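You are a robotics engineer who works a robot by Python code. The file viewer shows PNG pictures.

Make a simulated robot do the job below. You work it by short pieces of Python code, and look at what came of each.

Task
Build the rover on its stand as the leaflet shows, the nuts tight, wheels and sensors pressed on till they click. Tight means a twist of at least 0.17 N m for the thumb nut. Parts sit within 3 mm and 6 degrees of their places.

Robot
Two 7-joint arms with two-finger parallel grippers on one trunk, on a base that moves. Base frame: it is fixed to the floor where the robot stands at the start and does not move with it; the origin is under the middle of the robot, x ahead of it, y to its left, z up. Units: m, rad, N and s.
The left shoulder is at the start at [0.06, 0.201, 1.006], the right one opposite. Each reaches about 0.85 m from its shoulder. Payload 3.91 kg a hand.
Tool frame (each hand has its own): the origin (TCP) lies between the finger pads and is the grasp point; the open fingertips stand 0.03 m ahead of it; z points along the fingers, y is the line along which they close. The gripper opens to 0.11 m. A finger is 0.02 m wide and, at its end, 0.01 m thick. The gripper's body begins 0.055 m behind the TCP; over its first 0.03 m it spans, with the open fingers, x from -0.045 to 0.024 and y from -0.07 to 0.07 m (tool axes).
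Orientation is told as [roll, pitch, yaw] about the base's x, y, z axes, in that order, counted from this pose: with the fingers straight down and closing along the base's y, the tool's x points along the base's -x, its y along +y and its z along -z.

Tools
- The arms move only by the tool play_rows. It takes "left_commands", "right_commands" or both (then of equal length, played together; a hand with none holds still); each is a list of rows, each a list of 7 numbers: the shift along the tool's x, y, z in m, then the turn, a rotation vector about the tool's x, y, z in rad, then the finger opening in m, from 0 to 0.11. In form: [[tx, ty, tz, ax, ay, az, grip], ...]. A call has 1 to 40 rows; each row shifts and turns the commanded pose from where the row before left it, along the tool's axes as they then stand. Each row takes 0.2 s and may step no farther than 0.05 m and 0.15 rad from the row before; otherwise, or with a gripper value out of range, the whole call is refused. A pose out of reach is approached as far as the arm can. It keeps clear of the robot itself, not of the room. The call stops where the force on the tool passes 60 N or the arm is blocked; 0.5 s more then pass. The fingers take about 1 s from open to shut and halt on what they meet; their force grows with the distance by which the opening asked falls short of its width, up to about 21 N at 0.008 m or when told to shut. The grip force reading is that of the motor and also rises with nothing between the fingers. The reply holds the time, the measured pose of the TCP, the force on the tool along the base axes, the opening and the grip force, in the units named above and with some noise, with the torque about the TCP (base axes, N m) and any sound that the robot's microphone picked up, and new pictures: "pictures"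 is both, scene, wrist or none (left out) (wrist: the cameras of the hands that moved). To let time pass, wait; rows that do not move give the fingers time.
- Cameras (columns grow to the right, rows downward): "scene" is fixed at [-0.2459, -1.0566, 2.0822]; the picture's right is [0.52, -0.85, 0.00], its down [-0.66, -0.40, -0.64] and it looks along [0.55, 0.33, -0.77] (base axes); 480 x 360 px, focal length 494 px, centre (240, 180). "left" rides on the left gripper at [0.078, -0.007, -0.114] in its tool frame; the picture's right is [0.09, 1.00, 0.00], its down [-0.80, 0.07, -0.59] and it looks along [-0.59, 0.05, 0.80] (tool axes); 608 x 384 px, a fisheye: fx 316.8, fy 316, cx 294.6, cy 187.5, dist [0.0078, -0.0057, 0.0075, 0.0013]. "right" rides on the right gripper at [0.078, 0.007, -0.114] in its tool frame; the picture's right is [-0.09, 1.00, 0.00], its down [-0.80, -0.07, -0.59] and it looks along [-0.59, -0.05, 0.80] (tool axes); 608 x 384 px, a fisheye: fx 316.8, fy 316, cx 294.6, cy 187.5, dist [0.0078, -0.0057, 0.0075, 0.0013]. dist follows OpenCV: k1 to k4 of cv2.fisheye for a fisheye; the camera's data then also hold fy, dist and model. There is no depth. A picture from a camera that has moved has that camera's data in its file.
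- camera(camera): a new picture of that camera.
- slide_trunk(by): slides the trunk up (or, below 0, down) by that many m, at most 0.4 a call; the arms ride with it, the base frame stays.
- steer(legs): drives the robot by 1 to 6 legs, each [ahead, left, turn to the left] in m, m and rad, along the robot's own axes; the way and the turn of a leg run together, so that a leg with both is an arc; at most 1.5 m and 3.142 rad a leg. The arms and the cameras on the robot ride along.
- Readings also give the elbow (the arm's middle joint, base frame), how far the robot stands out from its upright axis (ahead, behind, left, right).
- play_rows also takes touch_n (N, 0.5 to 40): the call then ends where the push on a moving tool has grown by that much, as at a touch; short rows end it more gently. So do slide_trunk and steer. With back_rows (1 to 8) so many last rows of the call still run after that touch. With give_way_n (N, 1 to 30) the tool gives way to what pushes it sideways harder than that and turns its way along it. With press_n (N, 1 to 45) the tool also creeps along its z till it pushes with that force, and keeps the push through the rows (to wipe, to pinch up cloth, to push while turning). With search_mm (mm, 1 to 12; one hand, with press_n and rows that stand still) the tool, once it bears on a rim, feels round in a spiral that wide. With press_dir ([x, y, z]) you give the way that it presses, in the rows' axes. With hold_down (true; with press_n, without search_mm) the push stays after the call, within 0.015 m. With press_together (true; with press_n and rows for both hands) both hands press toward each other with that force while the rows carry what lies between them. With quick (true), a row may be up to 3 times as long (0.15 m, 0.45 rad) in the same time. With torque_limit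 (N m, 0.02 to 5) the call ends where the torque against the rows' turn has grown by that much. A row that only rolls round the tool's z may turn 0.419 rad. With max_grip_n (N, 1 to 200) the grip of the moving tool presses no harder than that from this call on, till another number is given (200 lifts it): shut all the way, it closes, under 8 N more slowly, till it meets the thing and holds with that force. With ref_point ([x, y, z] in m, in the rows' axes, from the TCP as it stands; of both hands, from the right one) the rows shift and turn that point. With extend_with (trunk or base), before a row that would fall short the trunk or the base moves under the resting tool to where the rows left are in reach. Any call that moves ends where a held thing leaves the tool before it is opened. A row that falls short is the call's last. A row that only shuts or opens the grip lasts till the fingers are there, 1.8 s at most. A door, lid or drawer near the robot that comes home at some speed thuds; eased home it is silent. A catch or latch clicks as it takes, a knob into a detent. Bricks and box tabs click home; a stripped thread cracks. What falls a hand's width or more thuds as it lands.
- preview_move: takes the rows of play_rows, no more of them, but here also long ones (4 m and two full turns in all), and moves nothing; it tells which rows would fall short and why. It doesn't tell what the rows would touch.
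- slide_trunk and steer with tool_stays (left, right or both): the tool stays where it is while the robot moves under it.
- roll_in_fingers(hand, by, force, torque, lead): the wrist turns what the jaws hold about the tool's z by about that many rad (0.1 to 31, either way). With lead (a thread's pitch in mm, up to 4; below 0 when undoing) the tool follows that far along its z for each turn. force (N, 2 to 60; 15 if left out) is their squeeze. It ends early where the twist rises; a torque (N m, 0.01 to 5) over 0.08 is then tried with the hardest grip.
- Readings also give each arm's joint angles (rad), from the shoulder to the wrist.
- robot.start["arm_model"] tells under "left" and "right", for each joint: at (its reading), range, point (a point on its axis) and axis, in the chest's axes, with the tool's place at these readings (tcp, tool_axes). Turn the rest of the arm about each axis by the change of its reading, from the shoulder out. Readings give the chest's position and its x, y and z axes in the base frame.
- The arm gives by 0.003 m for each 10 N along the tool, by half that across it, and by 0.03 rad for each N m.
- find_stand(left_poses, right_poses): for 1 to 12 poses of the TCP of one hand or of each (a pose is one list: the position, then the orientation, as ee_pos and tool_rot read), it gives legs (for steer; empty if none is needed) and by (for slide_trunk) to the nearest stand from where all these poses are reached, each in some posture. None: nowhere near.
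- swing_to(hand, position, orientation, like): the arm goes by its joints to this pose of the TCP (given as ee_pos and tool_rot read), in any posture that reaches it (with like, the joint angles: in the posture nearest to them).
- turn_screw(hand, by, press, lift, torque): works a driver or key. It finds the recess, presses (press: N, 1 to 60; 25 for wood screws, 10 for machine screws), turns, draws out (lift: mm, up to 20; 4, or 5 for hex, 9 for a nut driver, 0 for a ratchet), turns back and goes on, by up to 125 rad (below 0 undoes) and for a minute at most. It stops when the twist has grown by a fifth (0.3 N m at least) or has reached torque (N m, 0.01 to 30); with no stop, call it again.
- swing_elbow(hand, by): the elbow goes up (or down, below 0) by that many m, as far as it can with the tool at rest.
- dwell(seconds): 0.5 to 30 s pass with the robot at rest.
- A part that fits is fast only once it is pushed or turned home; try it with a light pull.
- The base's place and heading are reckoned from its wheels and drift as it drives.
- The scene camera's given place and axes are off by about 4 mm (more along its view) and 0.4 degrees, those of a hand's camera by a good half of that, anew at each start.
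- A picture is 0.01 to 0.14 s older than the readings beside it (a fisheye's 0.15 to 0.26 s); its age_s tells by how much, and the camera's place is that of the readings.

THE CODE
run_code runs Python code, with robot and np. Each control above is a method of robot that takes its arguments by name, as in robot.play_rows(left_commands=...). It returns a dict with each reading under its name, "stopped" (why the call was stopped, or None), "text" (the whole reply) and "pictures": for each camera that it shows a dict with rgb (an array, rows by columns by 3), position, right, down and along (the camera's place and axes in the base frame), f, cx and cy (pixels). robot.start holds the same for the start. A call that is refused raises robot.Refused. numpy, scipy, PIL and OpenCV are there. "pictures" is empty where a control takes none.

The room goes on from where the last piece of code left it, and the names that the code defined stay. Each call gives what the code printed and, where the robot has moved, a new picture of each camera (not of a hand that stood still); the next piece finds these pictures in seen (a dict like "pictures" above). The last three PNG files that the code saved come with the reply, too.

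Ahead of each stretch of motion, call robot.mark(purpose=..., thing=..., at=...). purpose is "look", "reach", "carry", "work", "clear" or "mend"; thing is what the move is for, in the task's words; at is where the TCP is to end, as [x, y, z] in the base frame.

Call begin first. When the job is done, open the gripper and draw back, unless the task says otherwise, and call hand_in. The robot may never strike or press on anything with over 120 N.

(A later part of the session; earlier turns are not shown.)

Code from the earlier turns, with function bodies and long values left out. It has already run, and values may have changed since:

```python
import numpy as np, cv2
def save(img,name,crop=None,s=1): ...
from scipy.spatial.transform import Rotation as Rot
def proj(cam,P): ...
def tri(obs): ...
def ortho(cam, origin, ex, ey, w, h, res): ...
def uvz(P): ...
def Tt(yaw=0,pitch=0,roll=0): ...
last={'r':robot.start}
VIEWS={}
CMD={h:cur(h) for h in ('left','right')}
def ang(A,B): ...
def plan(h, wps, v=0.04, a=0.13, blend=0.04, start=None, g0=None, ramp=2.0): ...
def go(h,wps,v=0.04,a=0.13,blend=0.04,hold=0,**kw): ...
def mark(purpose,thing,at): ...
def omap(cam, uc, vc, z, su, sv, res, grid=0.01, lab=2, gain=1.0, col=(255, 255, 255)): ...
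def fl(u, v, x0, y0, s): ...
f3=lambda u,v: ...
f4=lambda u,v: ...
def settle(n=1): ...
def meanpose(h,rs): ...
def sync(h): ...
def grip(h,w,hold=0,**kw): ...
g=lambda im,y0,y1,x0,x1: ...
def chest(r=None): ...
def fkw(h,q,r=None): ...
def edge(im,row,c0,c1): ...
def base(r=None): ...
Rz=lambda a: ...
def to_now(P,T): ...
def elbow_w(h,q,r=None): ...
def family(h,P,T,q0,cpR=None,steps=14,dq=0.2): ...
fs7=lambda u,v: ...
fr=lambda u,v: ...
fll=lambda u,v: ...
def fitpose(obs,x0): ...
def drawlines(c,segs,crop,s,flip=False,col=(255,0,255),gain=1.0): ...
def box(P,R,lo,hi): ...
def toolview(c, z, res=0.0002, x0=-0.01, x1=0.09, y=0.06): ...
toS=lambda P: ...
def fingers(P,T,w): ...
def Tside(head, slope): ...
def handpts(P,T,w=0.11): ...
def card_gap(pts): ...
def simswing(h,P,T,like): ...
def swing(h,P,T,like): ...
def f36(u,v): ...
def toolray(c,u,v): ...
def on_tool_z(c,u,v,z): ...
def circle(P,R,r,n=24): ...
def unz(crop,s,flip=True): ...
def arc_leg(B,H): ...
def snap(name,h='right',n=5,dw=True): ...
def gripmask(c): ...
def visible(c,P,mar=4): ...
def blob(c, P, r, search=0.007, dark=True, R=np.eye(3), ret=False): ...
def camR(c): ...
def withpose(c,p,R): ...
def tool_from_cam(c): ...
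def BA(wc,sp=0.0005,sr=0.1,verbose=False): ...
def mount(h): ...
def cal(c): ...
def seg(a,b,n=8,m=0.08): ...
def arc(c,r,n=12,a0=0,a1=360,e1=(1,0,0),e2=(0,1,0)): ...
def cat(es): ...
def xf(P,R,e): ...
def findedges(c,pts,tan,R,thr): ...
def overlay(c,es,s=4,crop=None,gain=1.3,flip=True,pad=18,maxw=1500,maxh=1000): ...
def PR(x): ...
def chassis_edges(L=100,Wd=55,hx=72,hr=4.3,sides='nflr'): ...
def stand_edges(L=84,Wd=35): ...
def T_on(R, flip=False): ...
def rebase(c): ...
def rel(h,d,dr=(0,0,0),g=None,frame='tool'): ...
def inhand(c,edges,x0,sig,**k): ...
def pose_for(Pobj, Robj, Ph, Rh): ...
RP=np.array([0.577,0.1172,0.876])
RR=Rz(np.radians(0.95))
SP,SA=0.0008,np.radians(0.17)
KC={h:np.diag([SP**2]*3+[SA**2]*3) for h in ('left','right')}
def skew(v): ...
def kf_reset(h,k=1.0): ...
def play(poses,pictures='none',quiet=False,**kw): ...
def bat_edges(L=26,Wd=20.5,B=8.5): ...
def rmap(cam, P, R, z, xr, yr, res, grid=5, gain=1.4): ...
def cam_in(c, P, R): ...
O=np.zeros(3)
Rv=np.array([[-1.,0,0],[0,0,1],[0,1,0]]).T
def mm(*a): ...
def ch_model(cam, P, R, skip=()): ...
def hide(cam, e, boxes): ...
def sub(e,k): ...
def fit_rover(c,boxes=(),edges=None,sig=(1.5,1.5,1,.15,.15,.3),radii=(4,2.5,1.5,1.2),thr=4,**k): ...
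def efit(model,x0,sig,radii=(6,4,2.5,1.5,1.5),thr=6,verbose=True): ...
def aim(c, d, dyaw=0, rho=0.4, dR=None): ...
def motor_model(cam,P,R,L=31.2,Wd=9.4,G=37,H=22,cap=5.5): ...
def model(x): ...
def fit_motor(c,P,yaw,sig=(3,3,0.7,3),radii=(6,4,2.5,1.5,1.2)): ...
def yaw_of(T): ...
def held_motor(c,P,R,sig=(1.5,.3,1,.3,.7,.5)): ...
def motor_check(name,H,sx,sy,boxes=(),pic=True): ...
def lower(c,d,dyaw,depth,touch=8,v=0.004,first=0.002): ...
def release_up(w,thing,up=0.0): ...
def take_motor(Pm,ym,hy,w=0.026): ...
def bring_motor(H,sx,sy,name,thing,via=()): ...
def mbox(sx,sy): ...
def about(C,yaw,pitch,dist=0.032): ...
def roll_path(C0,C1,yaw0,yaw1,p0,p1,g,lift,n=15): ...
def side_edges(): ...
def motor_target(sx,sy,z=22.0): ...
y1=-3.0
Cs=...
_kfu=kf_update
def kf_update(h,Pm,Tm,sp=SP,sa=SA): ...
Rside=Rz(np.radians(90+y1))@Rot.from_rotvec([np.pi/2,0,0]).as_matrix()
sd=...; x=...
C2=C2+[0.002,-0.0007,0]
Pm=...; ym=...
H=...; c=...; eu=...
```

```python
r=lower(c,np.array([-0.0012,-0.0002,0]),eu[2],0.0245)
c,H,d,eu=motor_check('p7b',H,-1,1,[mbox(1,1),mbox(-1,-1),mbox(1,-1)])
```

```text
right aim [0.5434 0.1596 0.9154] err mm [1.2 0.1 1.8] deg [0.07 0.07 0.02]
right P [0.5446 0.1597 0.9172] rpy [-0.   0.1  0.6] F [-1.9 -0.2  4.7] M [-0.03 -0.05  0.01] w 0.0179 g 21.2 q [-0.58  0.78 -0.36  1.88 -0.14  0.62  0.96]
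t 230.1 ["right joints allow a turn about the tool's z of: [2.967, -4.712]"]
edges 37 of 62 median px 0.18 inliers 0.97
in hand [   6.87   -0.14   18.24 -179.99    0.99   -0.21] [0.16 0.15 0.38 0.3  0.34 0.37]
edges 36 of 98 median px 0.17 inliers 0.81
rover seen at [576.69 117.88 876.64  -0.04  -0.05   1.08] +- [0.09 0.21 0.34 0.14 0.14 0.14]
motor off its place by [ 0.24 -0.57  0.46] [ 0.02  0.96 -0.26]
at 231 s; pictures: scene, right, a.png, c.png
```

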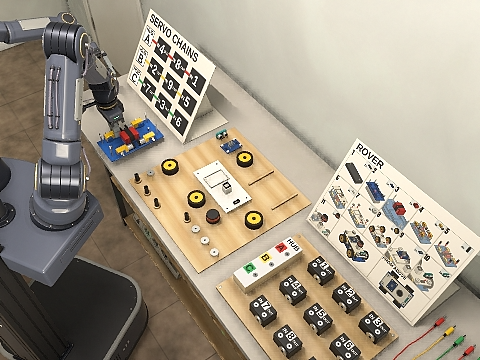

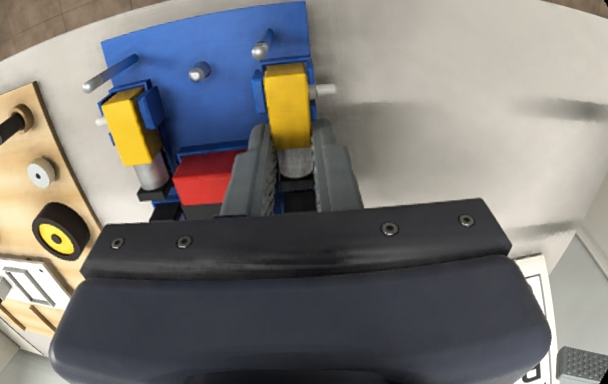

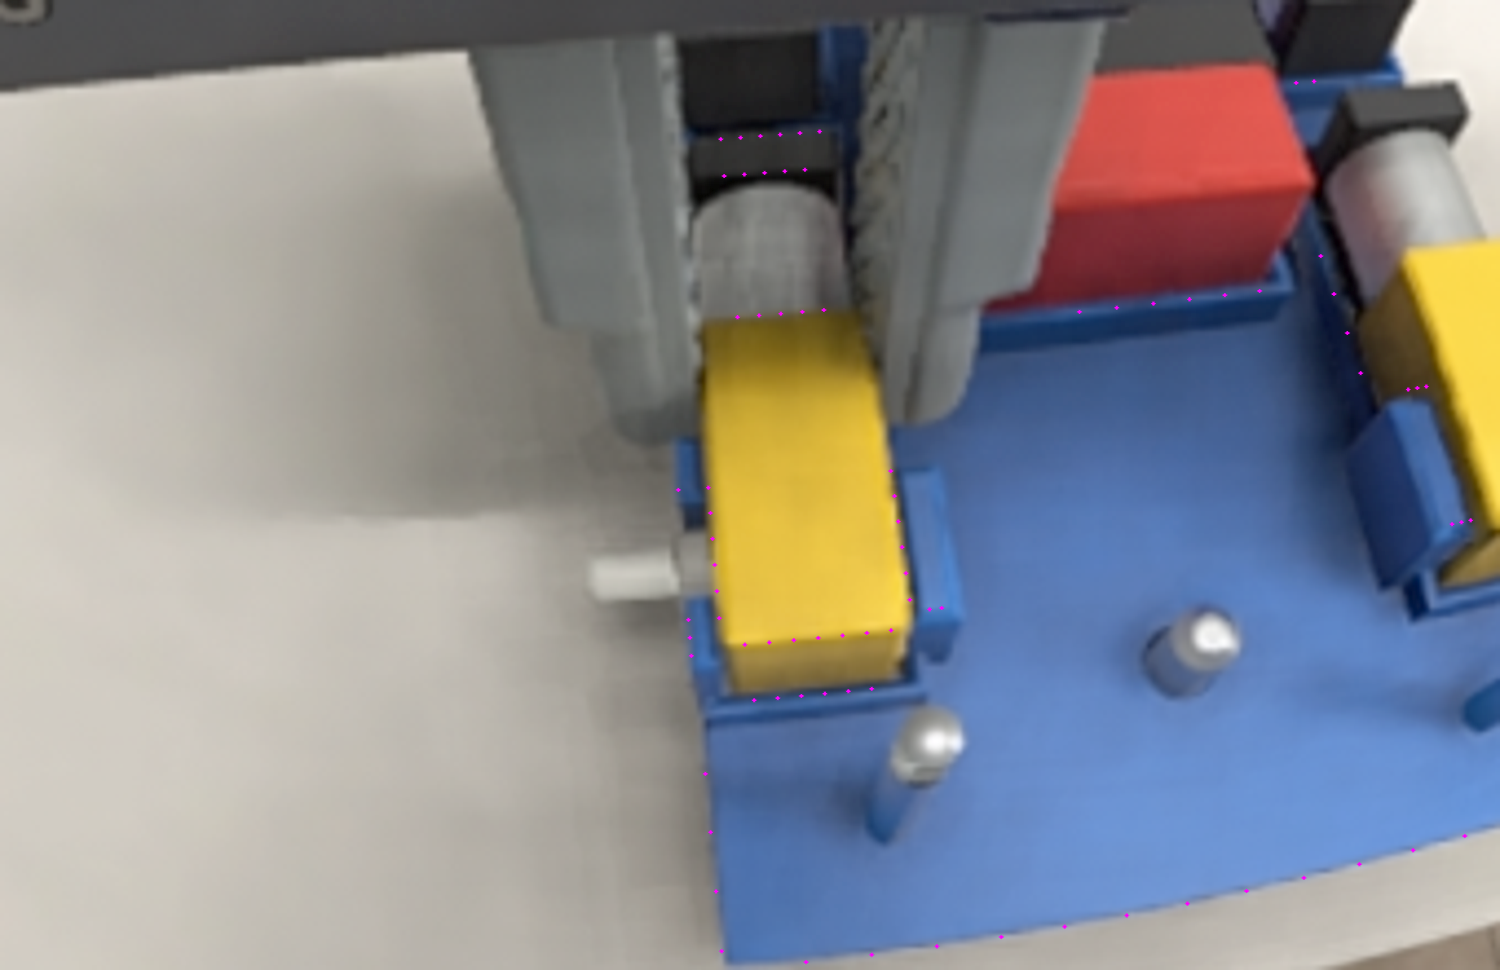

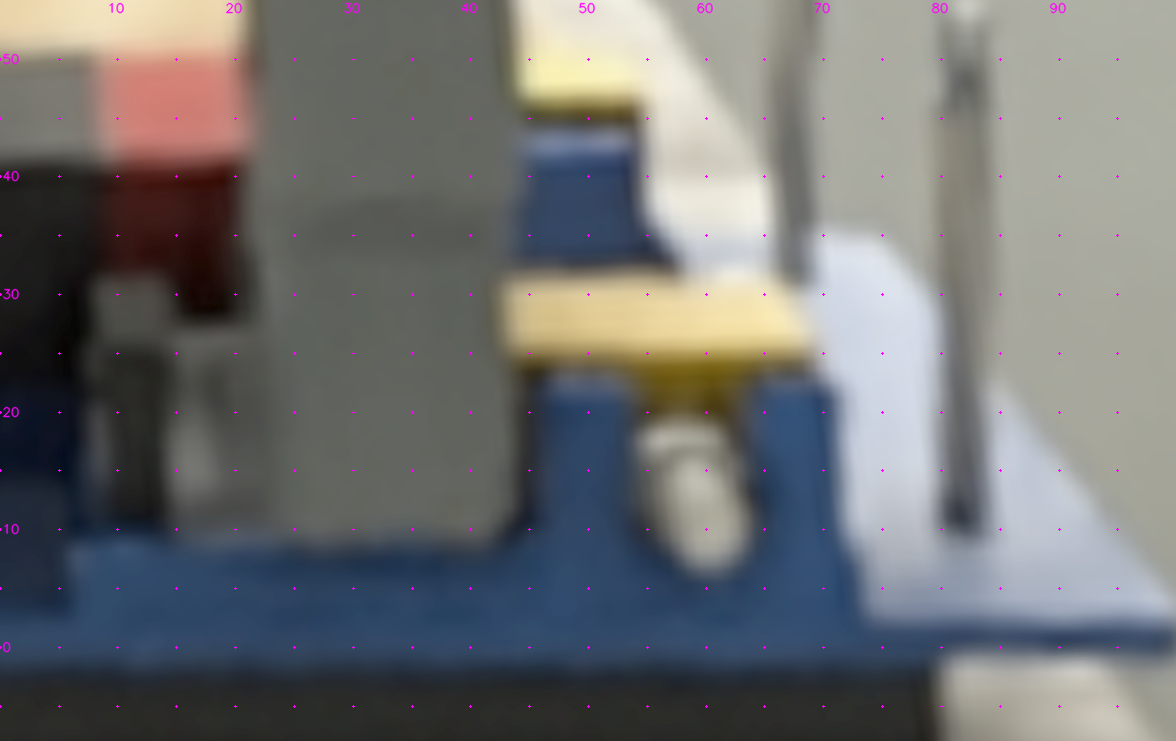

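```python
release_up(0.022,'the fourth motor',0.001)
SPC=[np.array(p) for p in [(0.507,-0.055,0.89),(0.507,-0.105,0.89),(0.507,-0.155,0.89),(0.561,-0.268,0.89)]]
tiles=[]
for n,v in VIEWS.items():
    if v.get('hand')!='right': continue
    try: c=cal(n)
    except Exception as e: continue
    vis=visible(c,np.array(SPC),0); ds=[np.linalg.norm(p-c['position']) for p in SPC]
    if vis.any(): print(n,c['position'].round(3),vis,np.round(ds,2))
```

```text
r1 [ 0.339 -0.198  1.345] [ True  True  True  True] [0.51 0.49 0.49 0.51]
m1 [ 0.769 -0.273  1.142] [ True  True False False] [0.42 0.4  0.38 0.33]
b1 [ 0.533 -0.187  1.05 ] [ True  True  True False] [0.21 0.18 0.17 0.18]
b2 [ 0.536 -0.183  1.016] [ True  True False False] [0.18 0.15 0.13 0.15]
b3 [0.503 0.124 1.051] [ True False False False] [0.24 0.28 0.32 0.43]
b4 [0.503 0.124 1.037] [ True False False False] [0.23 0.27 0.32 0.42]
mo1 [ 0.674 -0.016  1.04 ] [ True  True  True False] [0.23 0.24 0.26 0.31]
t [ 0.718 -0.012  1.01 ] [False  True  True False] [0.25 0.26 0.28 0.32]
mo3 [ 0.578 -0.158  1.046] [False False  True  True] [0.2  0.18 0.17 0.19]
p3 [0.468 0.081 1.059] [ True  True False False] [0.22 0.25 0.29 0.4 ]
p4 [0.469 0.081 1.033] [ True  True False False] [0.2  0.24 0.28 0.39]
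mo4 [ 0.452 -0.392  0.937] [False False False  True] [0.34 0.3  0.25 0.17]
f1 [ 0.683 -0.393  1.023] [False False False  True] [0.4  0.36 0.32 0.22]
p5 [0.536 0.081 1.055] [False  True False False] [0.22 0.25 0.29 0.39]
p6 [0.534 0.081 1.031] [ True False False False] [0.2  0.23 0.28 0.38]
f3 [ 0.764 -0.078  1.019] [False False False  True] [0.29 0.29 0.3  0.31]
mo7 [ 0.716 -0.013  1.046] [ True  True False False] [0.26 0.28 0.3  0.34]
p7 [0.466 0.167 1.055] [ True False False False] [0.28 0.32 0.36 0.47]
at 232 s; pictures: scene, right
```

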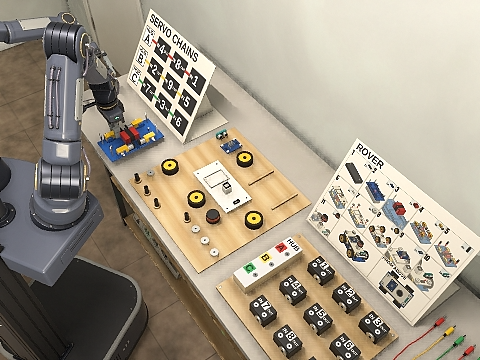

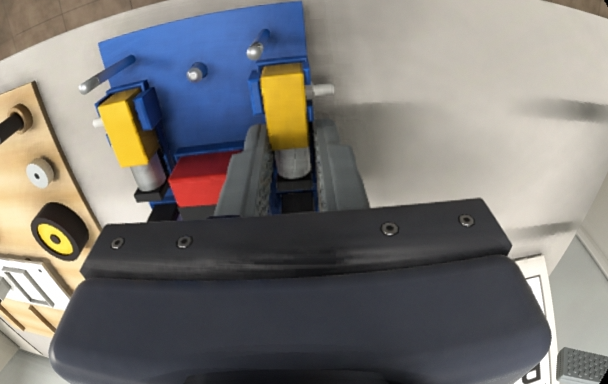

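```python
def tile(c,P,half=0.035,size=330,gain=1.5):
    # pinhole view from this camera's place, aimed at P, z up
    a=P-c['position']; D=np.linalg.norm(a); a/=D; rt=np.cross(a,[0,0,1.]); rt/=np.linalg.norm(rt); dn=np.cross(a,rt)
    o=ortho(c,P,rt,dn,size,size,2*half/size); o=np.ascontiguousarray(np.clip(255*(o/255.)**(1/gain),0,255).astype(np.uint8))
    def to(Q):
        Q=np.atleast_2d(Q); d=Q-c['position']; q=c['position']+d*(D/(d@a))[:,None]-P
        return np.stack([q@rt,q@dn],1)/(2*half/size)+size/2
    def back(u,v): return proj(c,P+((u-size/2)*rt+(v-size/2)*dn)*2*half/size)
    return o,to,back
def dots(o,uv,col=(255,0,255)):
    for p in uv: cv2.circle(o,tuple(np.round(p*16).astype(int)),18,col,-1,cv2.LINE_AA,4)
rows=[]
for i,ns in enumerate([['b1','b2','p4','mo1'],['b1','b2','mo3','p4'],['b1','mo3','mo1','t'],['mo3','mo4','f1','f3']]):
    r_=[]
    for n in ns:
        c=cal(n); o,to,_=tile(c,SPC[i]-[0,0,0.015],0.035,260); dots(o,to(arc(SPC[i],0.006,8)[0])); dots(o,to(arc(SPC[i]-[0,0,0.037],0.011,8)[0]),(0,255,0)); cv2.putText(o,n,(3,14),0,0.5,(255,0,0),1); r_.append(o)
    rows.append(np.hstack(r_))
save(np.vstack(rows),'a.png')
```

```text
at 232 s; pictures: a.png
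```

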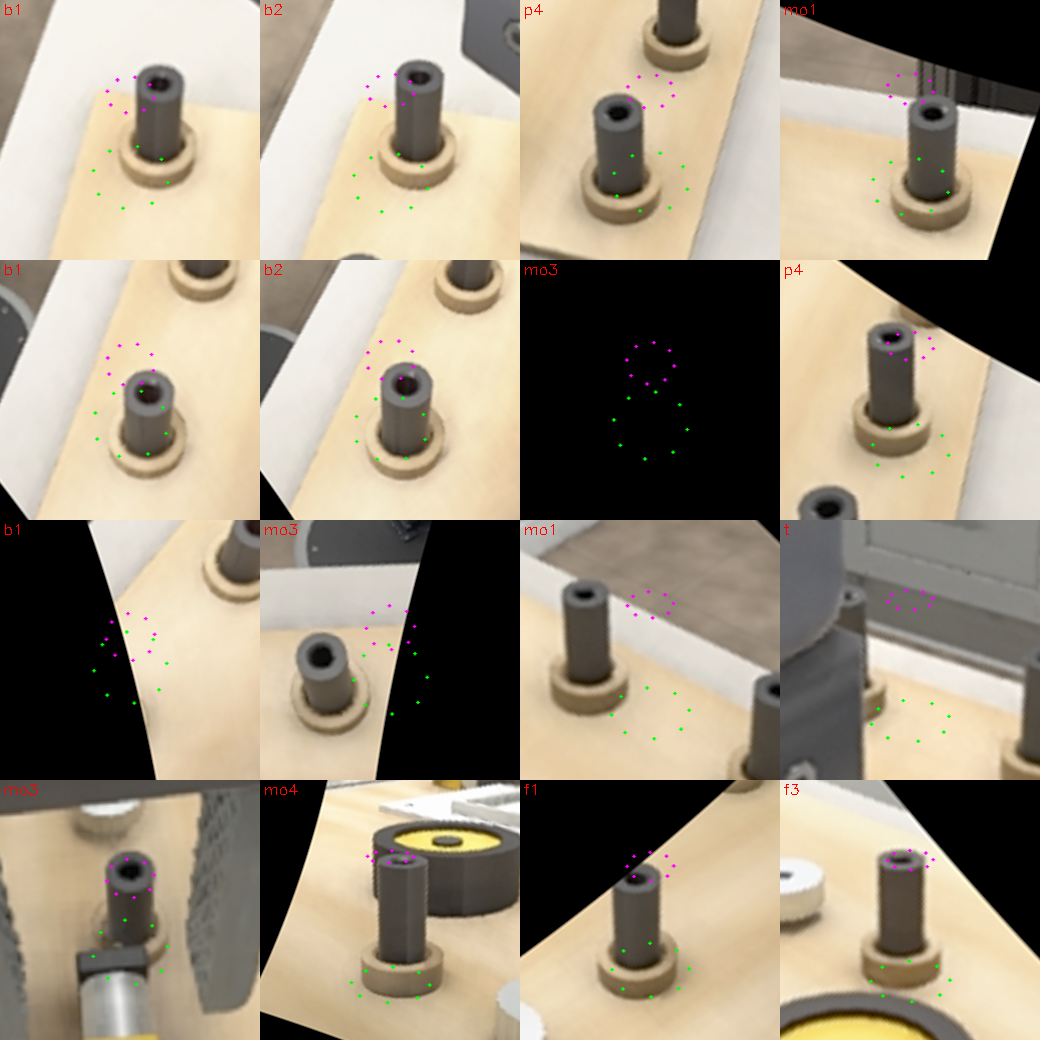

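```python
obs=[[('b1',160,83),('b2',420-260,78),('p4',618-520,112),('mo1',932-780,113)],
     [('b1',149,393-260),('b2',406-260,384-260),('p4',890-780,337-260)],
     [('mo3',321-260,656-520),('mo1',585-520,594-520)],
     [('mo3',130,871-780),('mo4',402-260,860-780),('f1',637-520,878-780),('f3',901-780,860-780)]]
SP2=[]
for i,ob in enumerate(obs):
    o_=[]
    for n,u,v in ob:
        c=cal(n); _,to,back=tile(c,SPC[i]-[0,0,0.015],0.035,260); uv=back(u,v); o_.append((c,uv[0],uv[1]))
    P,res=tri(o_); SP2.append(P); print(P.round(4),res)
rows=[]
for i,ns in enumerate([['b1','b2','p4','mo1'],['b1','b2','mo1','p4'],['mo3','mo1','m1','t'],['mo3','mo4','f1','f3']]):
    r_=[]
    for n in ns:
        c=cal(n); o,to,_=tile(c,SP2[i]-[0,0,0.015],0.027,260); dots(o,to(arc(SP2[i],0.0065,12)[0])); dots(o,to(arc([SP2[i][0],SP2[i][1],0.856],0.0105,12)[0]),(0,255,0)); cv2.putText(o,n,(3,14),0,0.5,(255,0,0),1); r_.append(o)
    rows.append(np.hstack(r_))
save(np.vstack(rows),'a.png')
```

```text
[ 0.5134 -0.0477  0.8882] [array([0.7, 0.4]), array([-0.5, -0.6]), array([-0.4,  0.3]), array([ 0.3, -0.3])]
[ 0.5133 -0.11    0.8883] [array([1.1, 0.4]), array([-1.4, -0.4]), array([-0.1, -0.1])]
[ 0.5136 -0.1722  0.8891] [array([-0.3, -0.1]), array([0.2, 0.1])]
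[ 0.5609 -0.2718  0.8888] [array([0.7, 1.1]), array([ 0.6, -2.5]), array([ 1.2, -0.1]), array([-0.4,  0.2])]
at 232 s; pictures: a.png
```

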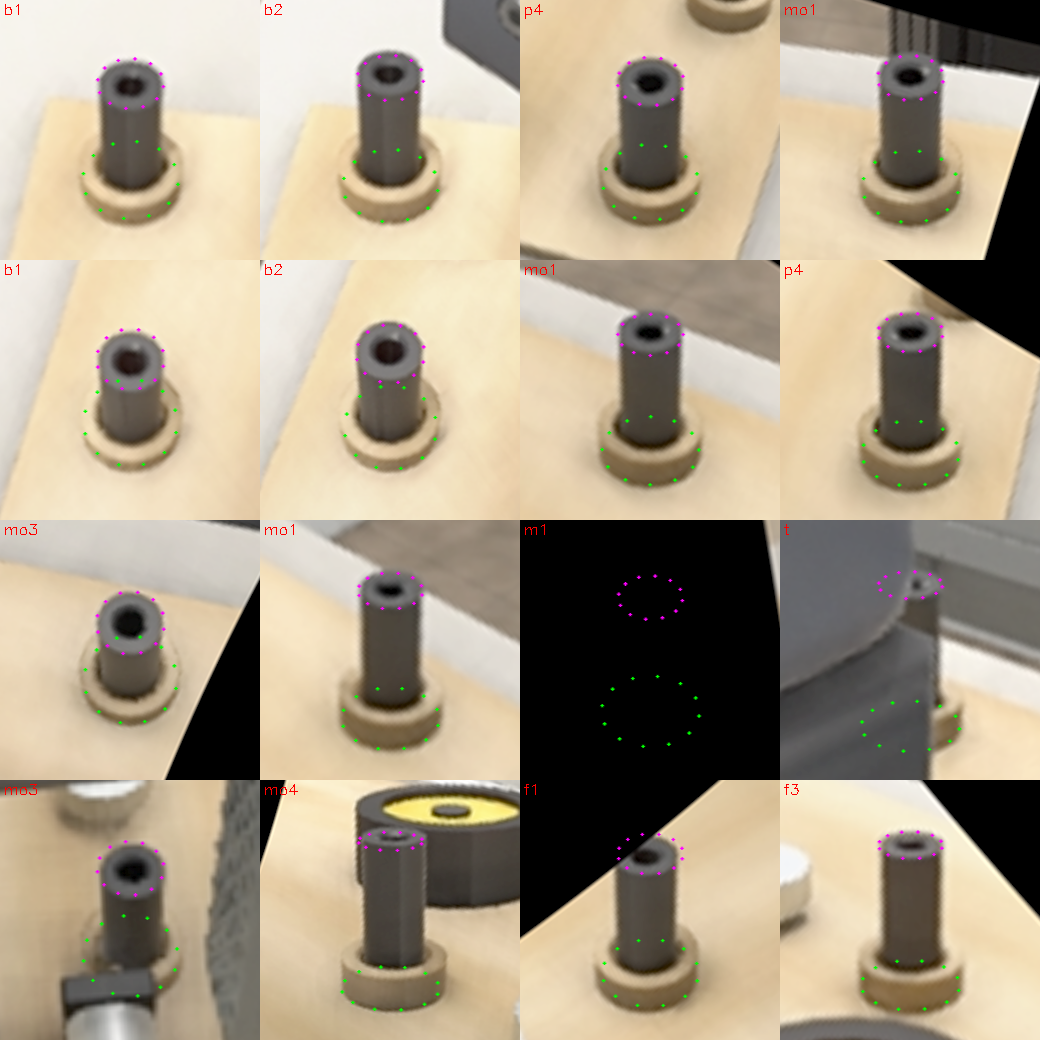

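```python
def cyl_model(c,P,R,r,z0,z1,sil=None,top=True,bottom=True,n=7):
    # edges of a cylinder (object axes, axis z from z0 to z1) as seen from this camera; the camera is above z1
    cp=R.T@(c['position']-P); a=np.degrees(np.arctan2(cp[1],cp[0])); h=np.degrees(np.arccos(min(1,r/np.hypot(*cp[:2])))); es=[]
    s0,s1=sil or (z0,z1)
    for s in (1,-1):
        t=np.radians(a+s*h); es.append(seg([r*np.cos(t),r*np.sin(t),s0],[r*np.cos(t),r*np.sin(t),s1],n))
    if top: es.append(arc([0,0,z1],r,14))
    if bottom: es.append(arc([0,0,z0],r,9,a-h+12,a+h-12))
    return cat(es)
def reach_spacer(Ps,name,thing,w=0.028,zc=0.975):
    Pg=np.array([Ps[0],Ps[1],Ps[2]+0.017]); P,T=CMD['right']; mark('reach',thing,Pg)
    go('right',[([P[0],P[1],zc],None,None),([Pg[0],Pg[1],zc-0.01],Tt(0),w),(Pg,Tt(0))],v=0.036,blend=0.025)
    snap(name,n=3); c=cal(name); uv,Q,con,rr,_=blob(c,Ps,0.0028,0.006,ret=True)
    loc=c['T'].T@(Q-c['P']); print('bore at',(Q*1e3).round(1),'contrast',round(float(con),1),'r',round(rr*1e3,2),'in tool',(loc*1e3).round(1))
    return c,Q,loc,con
c,Q,loc,con=reach_spacer(SP2[0],'s1','the first spacer')
save(overlay(c,[arc(Q,0.0063,12)],6,crop=(230,90,360,210)),'a.png')
```

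```text
right aim [ 0.5134 -0.0477  0.9052] err mm [ 0.6 -1.1 -0.2] deg [-0.29  0.11 -0.12]
right P [ 0.5139 -0.0487  0.905 ] rpy [-0.3  0.1 -0.1] F [ 0.  -0.1 -0.5] M [ 0.01 -0.02  0.  ] w 0.0281 g 0.1 q [-0.32  0.46 -0.57  2.4  -0.36  0.31  0.7 ]
t 234.8 ["right joints allow a turn about the tool's z of: [3.84, -4.363]"]
bore at [513.  -48.6 888.2] contrast 24.3 r 3.14 in tool [-0.1  0.  17.3]
at 235 s; pictures: scene, right, a.png
```

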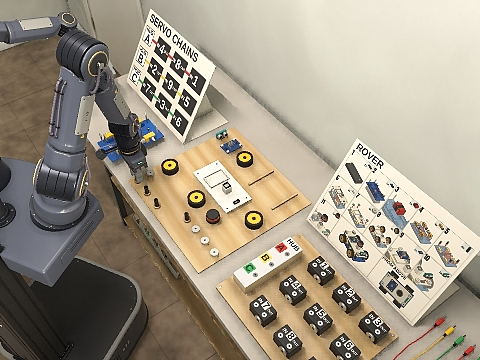

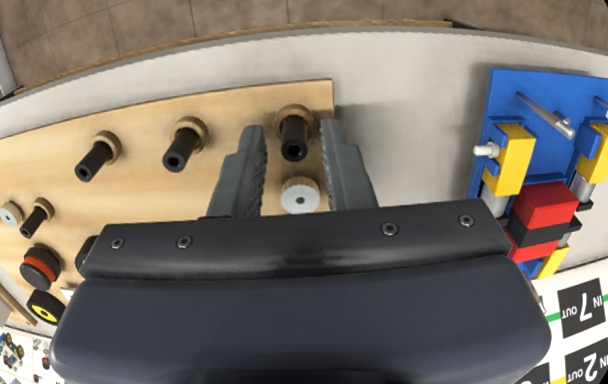

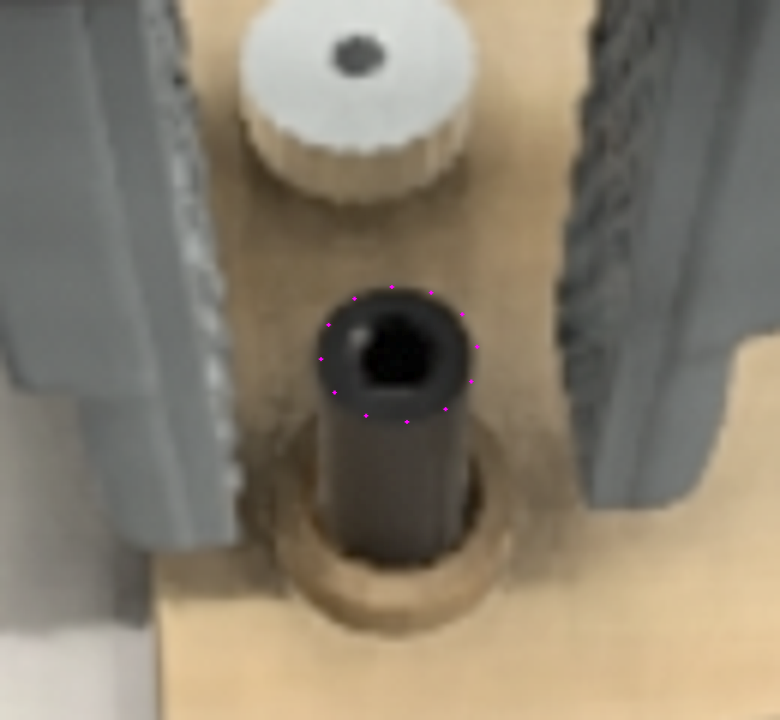

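```python
def stud(sx,sy,z=44): return RP+RR@mm(sx*86,sy*36,z)
def bring_spacer(loc,sx,sy,thing,L=0.034,zc=0.995):
    r=grip('right',0.0,quiet=True); print('width',r['right_width'])
    if not 0.009<r['right_width']<0.015: return False
    S=stud(sx,sy)+[-0.0006,-0.0002,0]; Tp=Tt(0); Pp=S+[0,0,0.004]-Tp@np.array([loc[0],0,loc[2]+L]); P,T=CMD['right']; mark('carry',thing,Pp-[0,0,0.048])
    go('right',[([P[0],P[1],zc],None,None),([Pp[0],Pp[1],zc],Tp),(Pp,Tp)],v=0.036,blend=0.03); return True
loc1=loc
if bring_spacer(loc,1,1,'the first spacer'):
    snap('sp1'); snap('sp1l','left',dw=False); c=cal('sp1')
    save(drawlines(c,[],(170,20,420,210),5,True,gain=1.5),'a.png')
    save(rmap(cam_in(cal('sp1l'),RP,RR),O,Rv,36,(-120,-40),(-8,90),0.1),'c.png')
```

```text
width 0.0121
right aim [0.6617 0.1544 0.9753] err mm [-0.1  0.5  0.3] deg [ 0.23 -0.17 -0.12]
right P [0.6617 0.1549 0.9756] rpy [ 0.2 -0.2 -0.1] F [-0.2  0.2 -1. ] M [ 0.01 -0.02  0.02] w 0.0121 g 20.7 q [-0.41  0.77 -0.39  1.52 -0.1   0.93  0.72]
t 239.2 ["right joints allow a turn about the tool's z of: [2.967, -4.189]"]
at 240 s; pictures: scene, right, a.png, c.png
```

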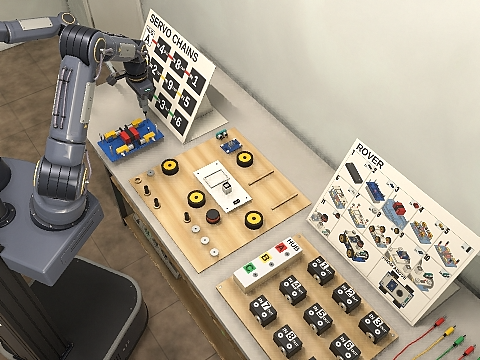

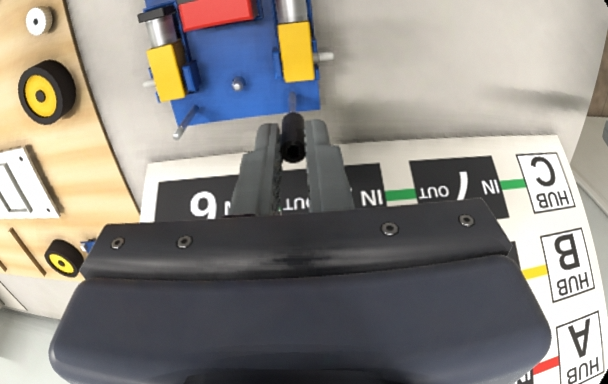

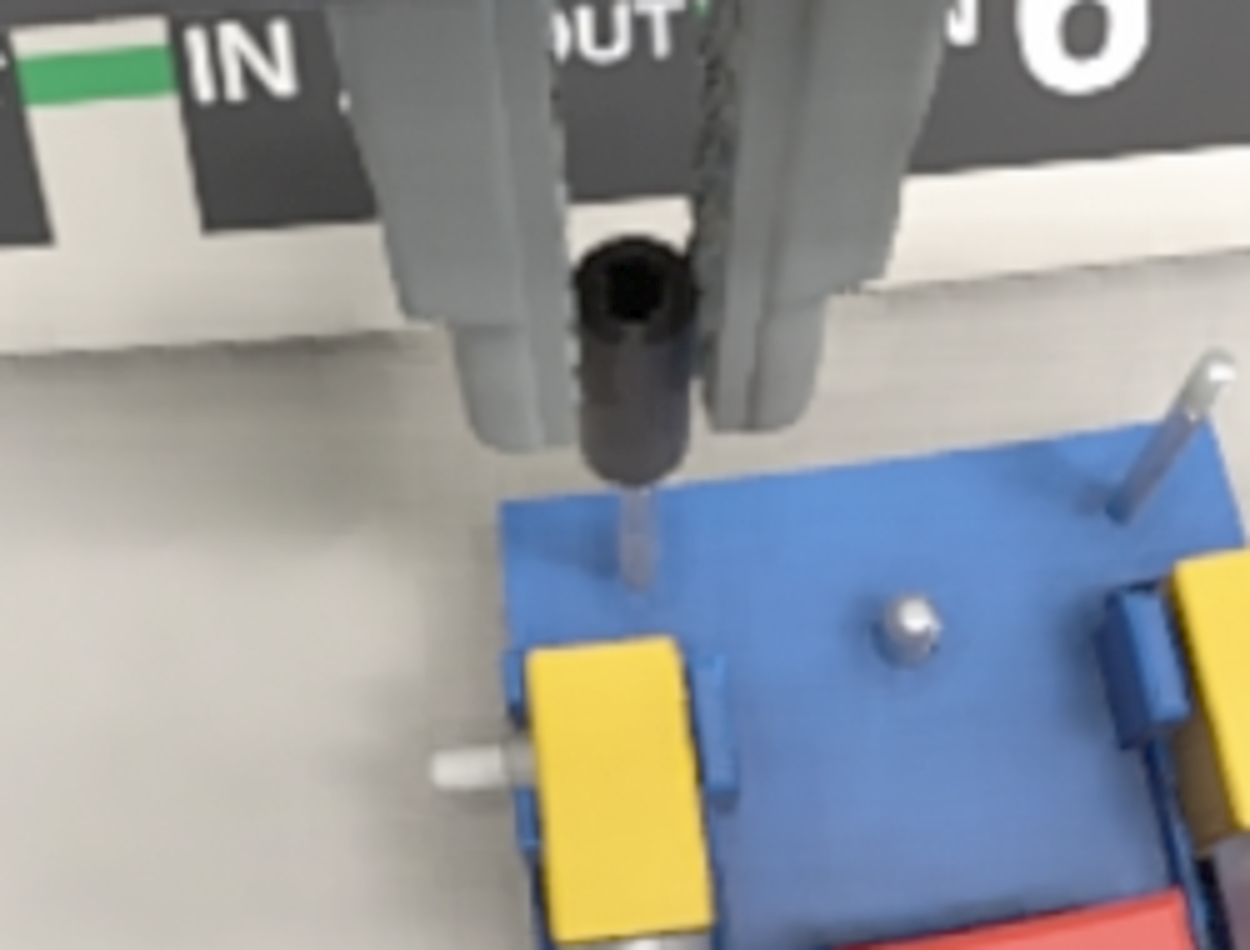

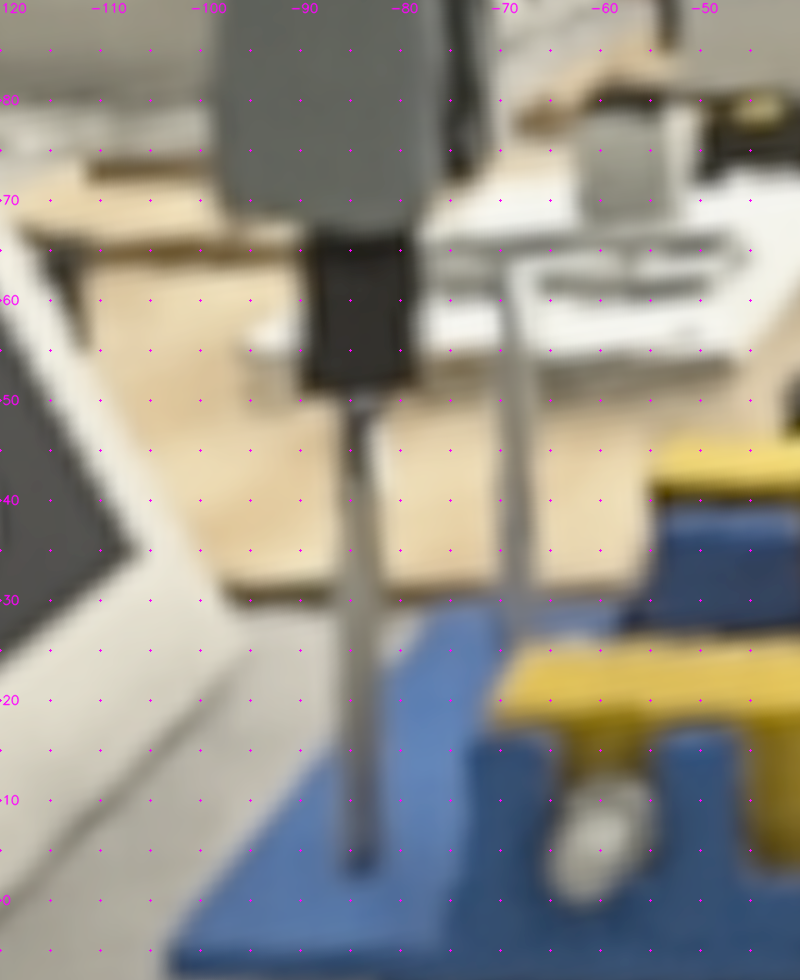

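```python
r=lower(c,np.array([0,0.0003,0]),0,0.052,touch=5,v=0.005,first=0.001)
snap('sp1b',n=3); snap('sp1bl','left',n=3,dw=False); c=cal('sp1b')
save(drawlines(c,[],(170,20,420,210),4,True,gain=1.5),'a.png')
save(rmap(cam_in(cal('sp1bl'),RP,RR),O,Rv,36,(-120,-40),(-8,60),0.1),'c.png')
```

```text
right aim [0.6616 0.1543 0.9238] err mm [ 1.4 -0.   2.9] deg [ 0.16 -0.06 -0.05]
STOPPED: stopped in row 13 (right hand): the force on the tool changed by as much as was asked; the commanded pose now lies on the row's line, as far along as the tool got
right P [0.663  0.1543 0.9267] rpy [ 0.2 -0.2 -0.1] F [-0.5  1.1 -0.2] M [0.   0.02 0.02] w 0.0121 g 20.4 q [-0.37  0.86 -0.38  1.54 -0.09  0.81  0.71]
t 242.8 ["right joints allow a turn about the tool's z of: [2.967, -4.363]", "stopped in row 13 (right hand): the force on the tool changed by as much as was asked; the commanded pose now lies on the row's line, as far along as the tool got"]
at 243 s; pictures: scene, right, a.png, c.png
```

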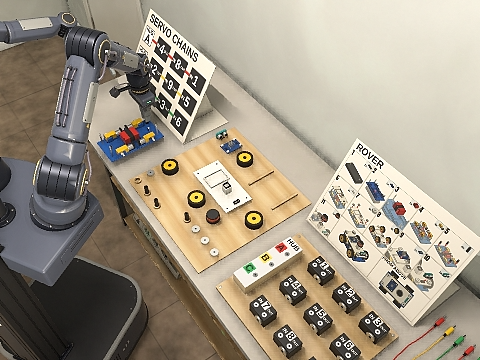

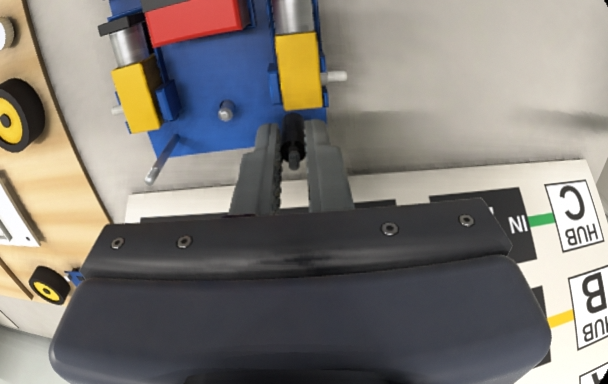

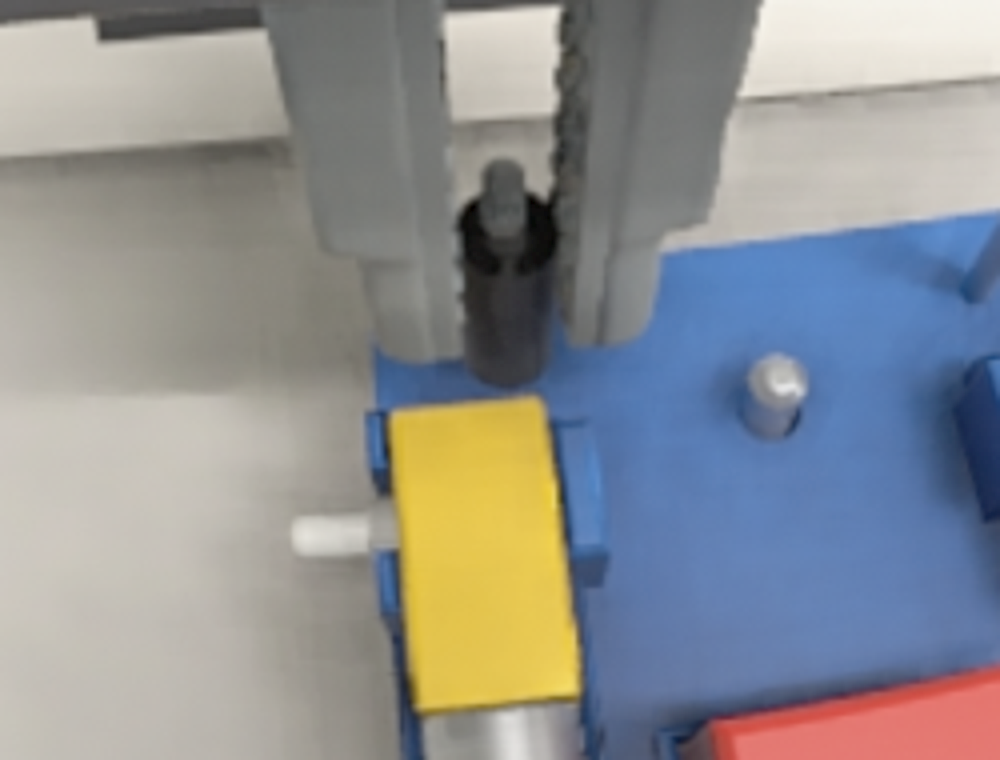

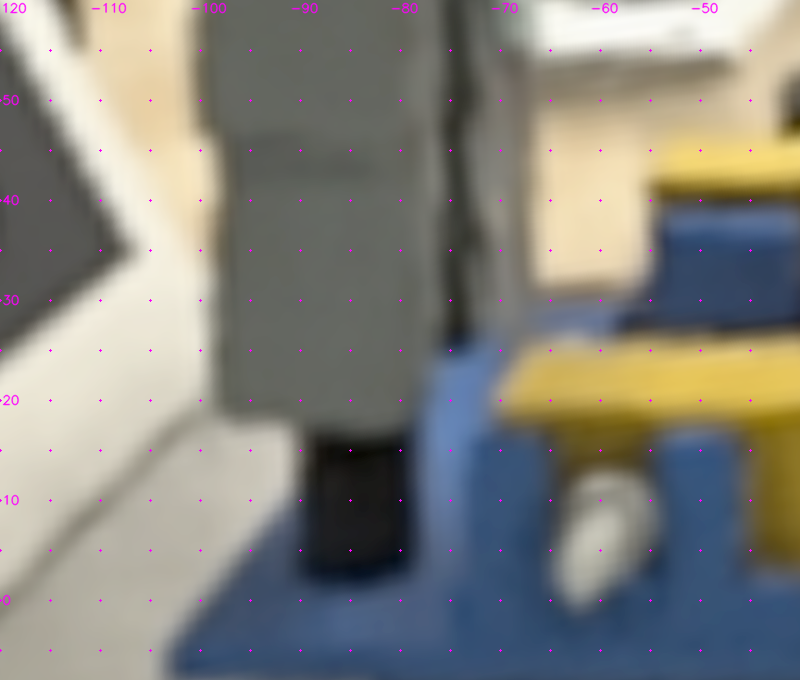

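```python
def stud(sx,sy,z=46): return RP+RR@mm(sx*86,sy*36,z)
def spacer_view(name,sx,sy,zr=(-8,90)):
    snap(name); snap(name+'l','left',dw=False); c=cal(name)
    save(drawlines(c,[],(190,20,400,210),4.5,True,gain=1.5),'a.png')
    save(rmap(cam_in(cal(name+'l'),RP,RR),O,Rv,36*sy,(-sx*86-35,-sx*86+35),zr,0.1),'c.png'); return c
release_up(0.02,'the first spacer')
c,Q,loc,con=reach_spacer(SP2[1],'s2','the second spacer',zc=0.98)
if con>12 and np.abs(loc[:2]).max()<0.003 and bring_spacer(loc,1,-1,'the second spacer',zc=0.998):
    c=spacer_view('sp2',1,-1)
```

```text
right aim [ 0.5133 -0.11    0.9053] err mm [ 1.2 -1.8  0.2] deg [ 0.06  0.46 -0.  ]
right P [ 0.5145 -0.1118  0.9055] rpy [ 0.1  0.5 -0. ] F [0.7 0.4 0.8] M [-0.    0.01  0.05] w 0.0276 g 0.1 q [-0.14  0.35 -0.65  2.44 -0.38  0.29  0.44]
t 247.7 ["right joints allow a turn about the tool's z of: [4.189, -4.014]"]
bore at [ 514.  -110.6  888.3] contrast 24.3 r 3.01 in tool [ 0.4  1.2 17.4]
width 0.0123
right aim [0.6634 0.0824 0.9774] err mm [-0.4  1.5  1.6] deg [ 0.17  0.11 -0.06]
right P [0.663 0.084 0.979] rpy [ 0.2  0.1 -0.1] F [ 0.9 -0.5 -0.3] M [-0.01  0.02  0.  ] w 0.0122 g 20.7 q [-0.36  0.64 -0.46  1.68 -0.11  0.87  0.6 ]
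t 251.8 ["right joints allow a turn about the tool's z of: [3.316, -4.189]"]
at 252 s; pictures: scene, right, a.png, c.png
```

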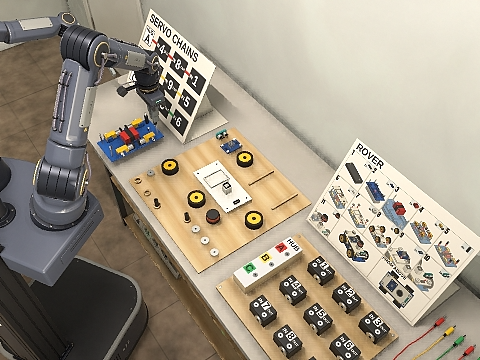

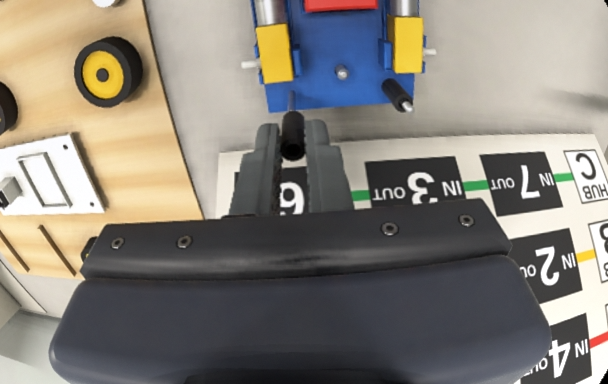

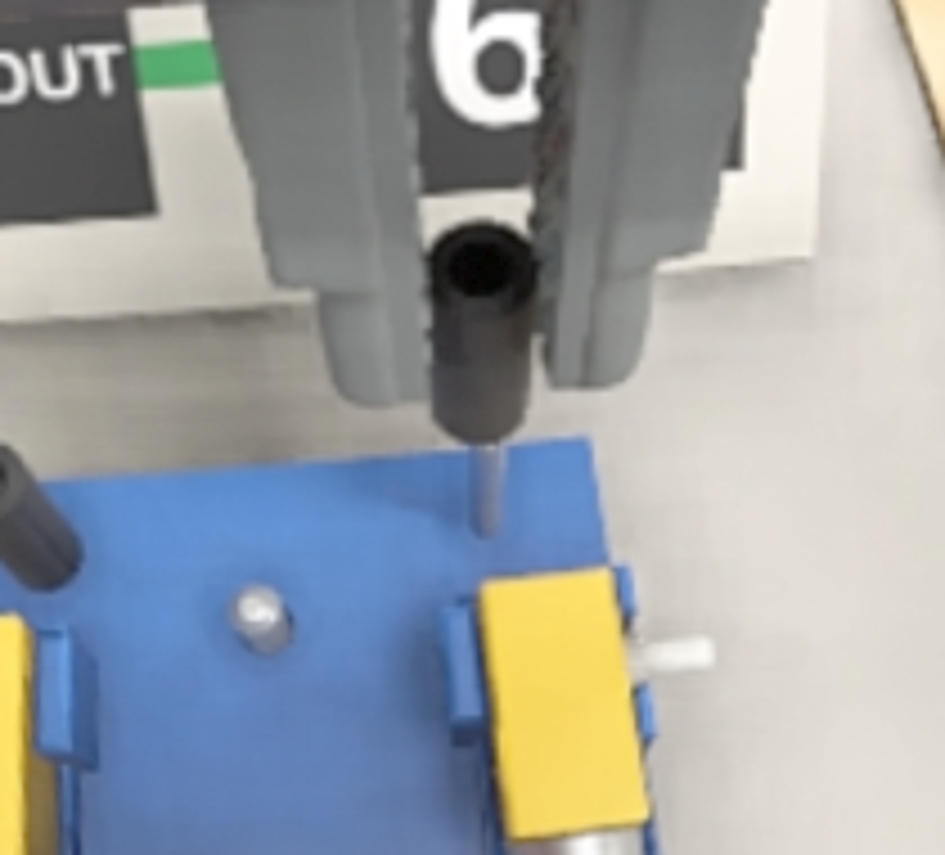

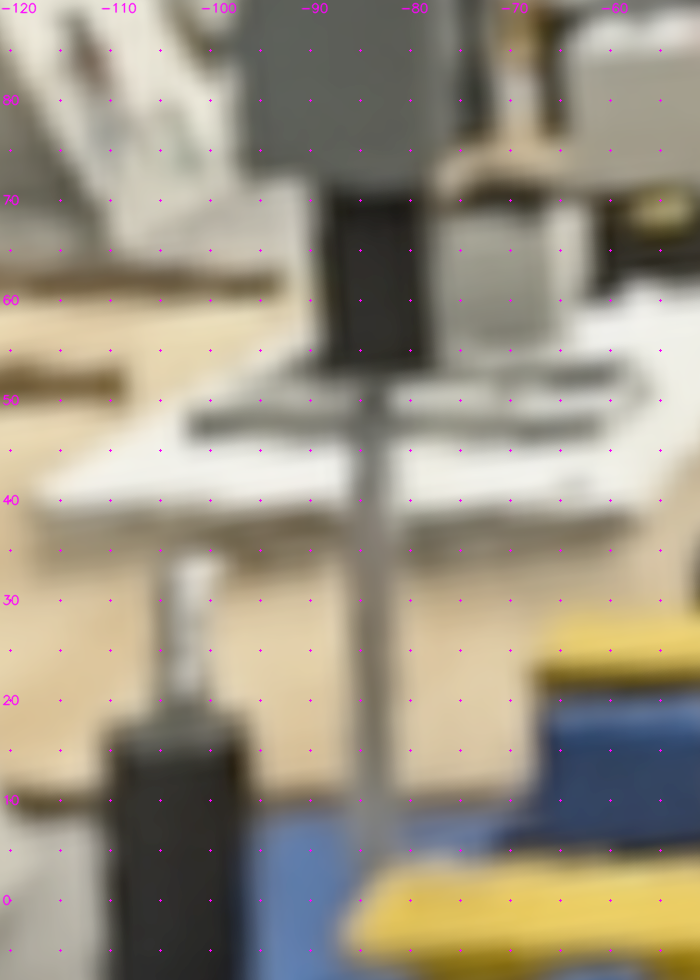

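```python
r=lower(c,np.array([-0.0008,0.0009,0]),0,0.0545,touch=5,v=0.005,first=0.001)
c=spacer_view('sp2b',1,-1,(-8,60))
```

```text
right aim [0.6638 0.0822 0.9242] err mm [0.6 0.3 4.6] deg [ 0.09  0.05 -0.04]
STOPPED: stopped in row 13 (right hand): the force on the tool changed by as much as was asked; the commanded pose now lies on the row's line, as far along as the tool got
right P [0.6643 0.0825 0.9288] rpy [ 0.2  0.1 -0.1] F [0.1 1.  0.3] M [-0.02 -0.01  0.03] w 0.0122 g 20.3 q [-0.3   0.74 -0.44  1.7  -0.09  0.74  0.58]
t 255.3 ["right joints allow a turn about the tool's z of: [3.316, -4.189]", "stopped in row 13 (right hand): the force on the tool changed by as much as was asked; the commanded pose now lies on the row's line, as far along as the tool got"]
at 256 s; pictures: scene, right, a.png, c.png
```

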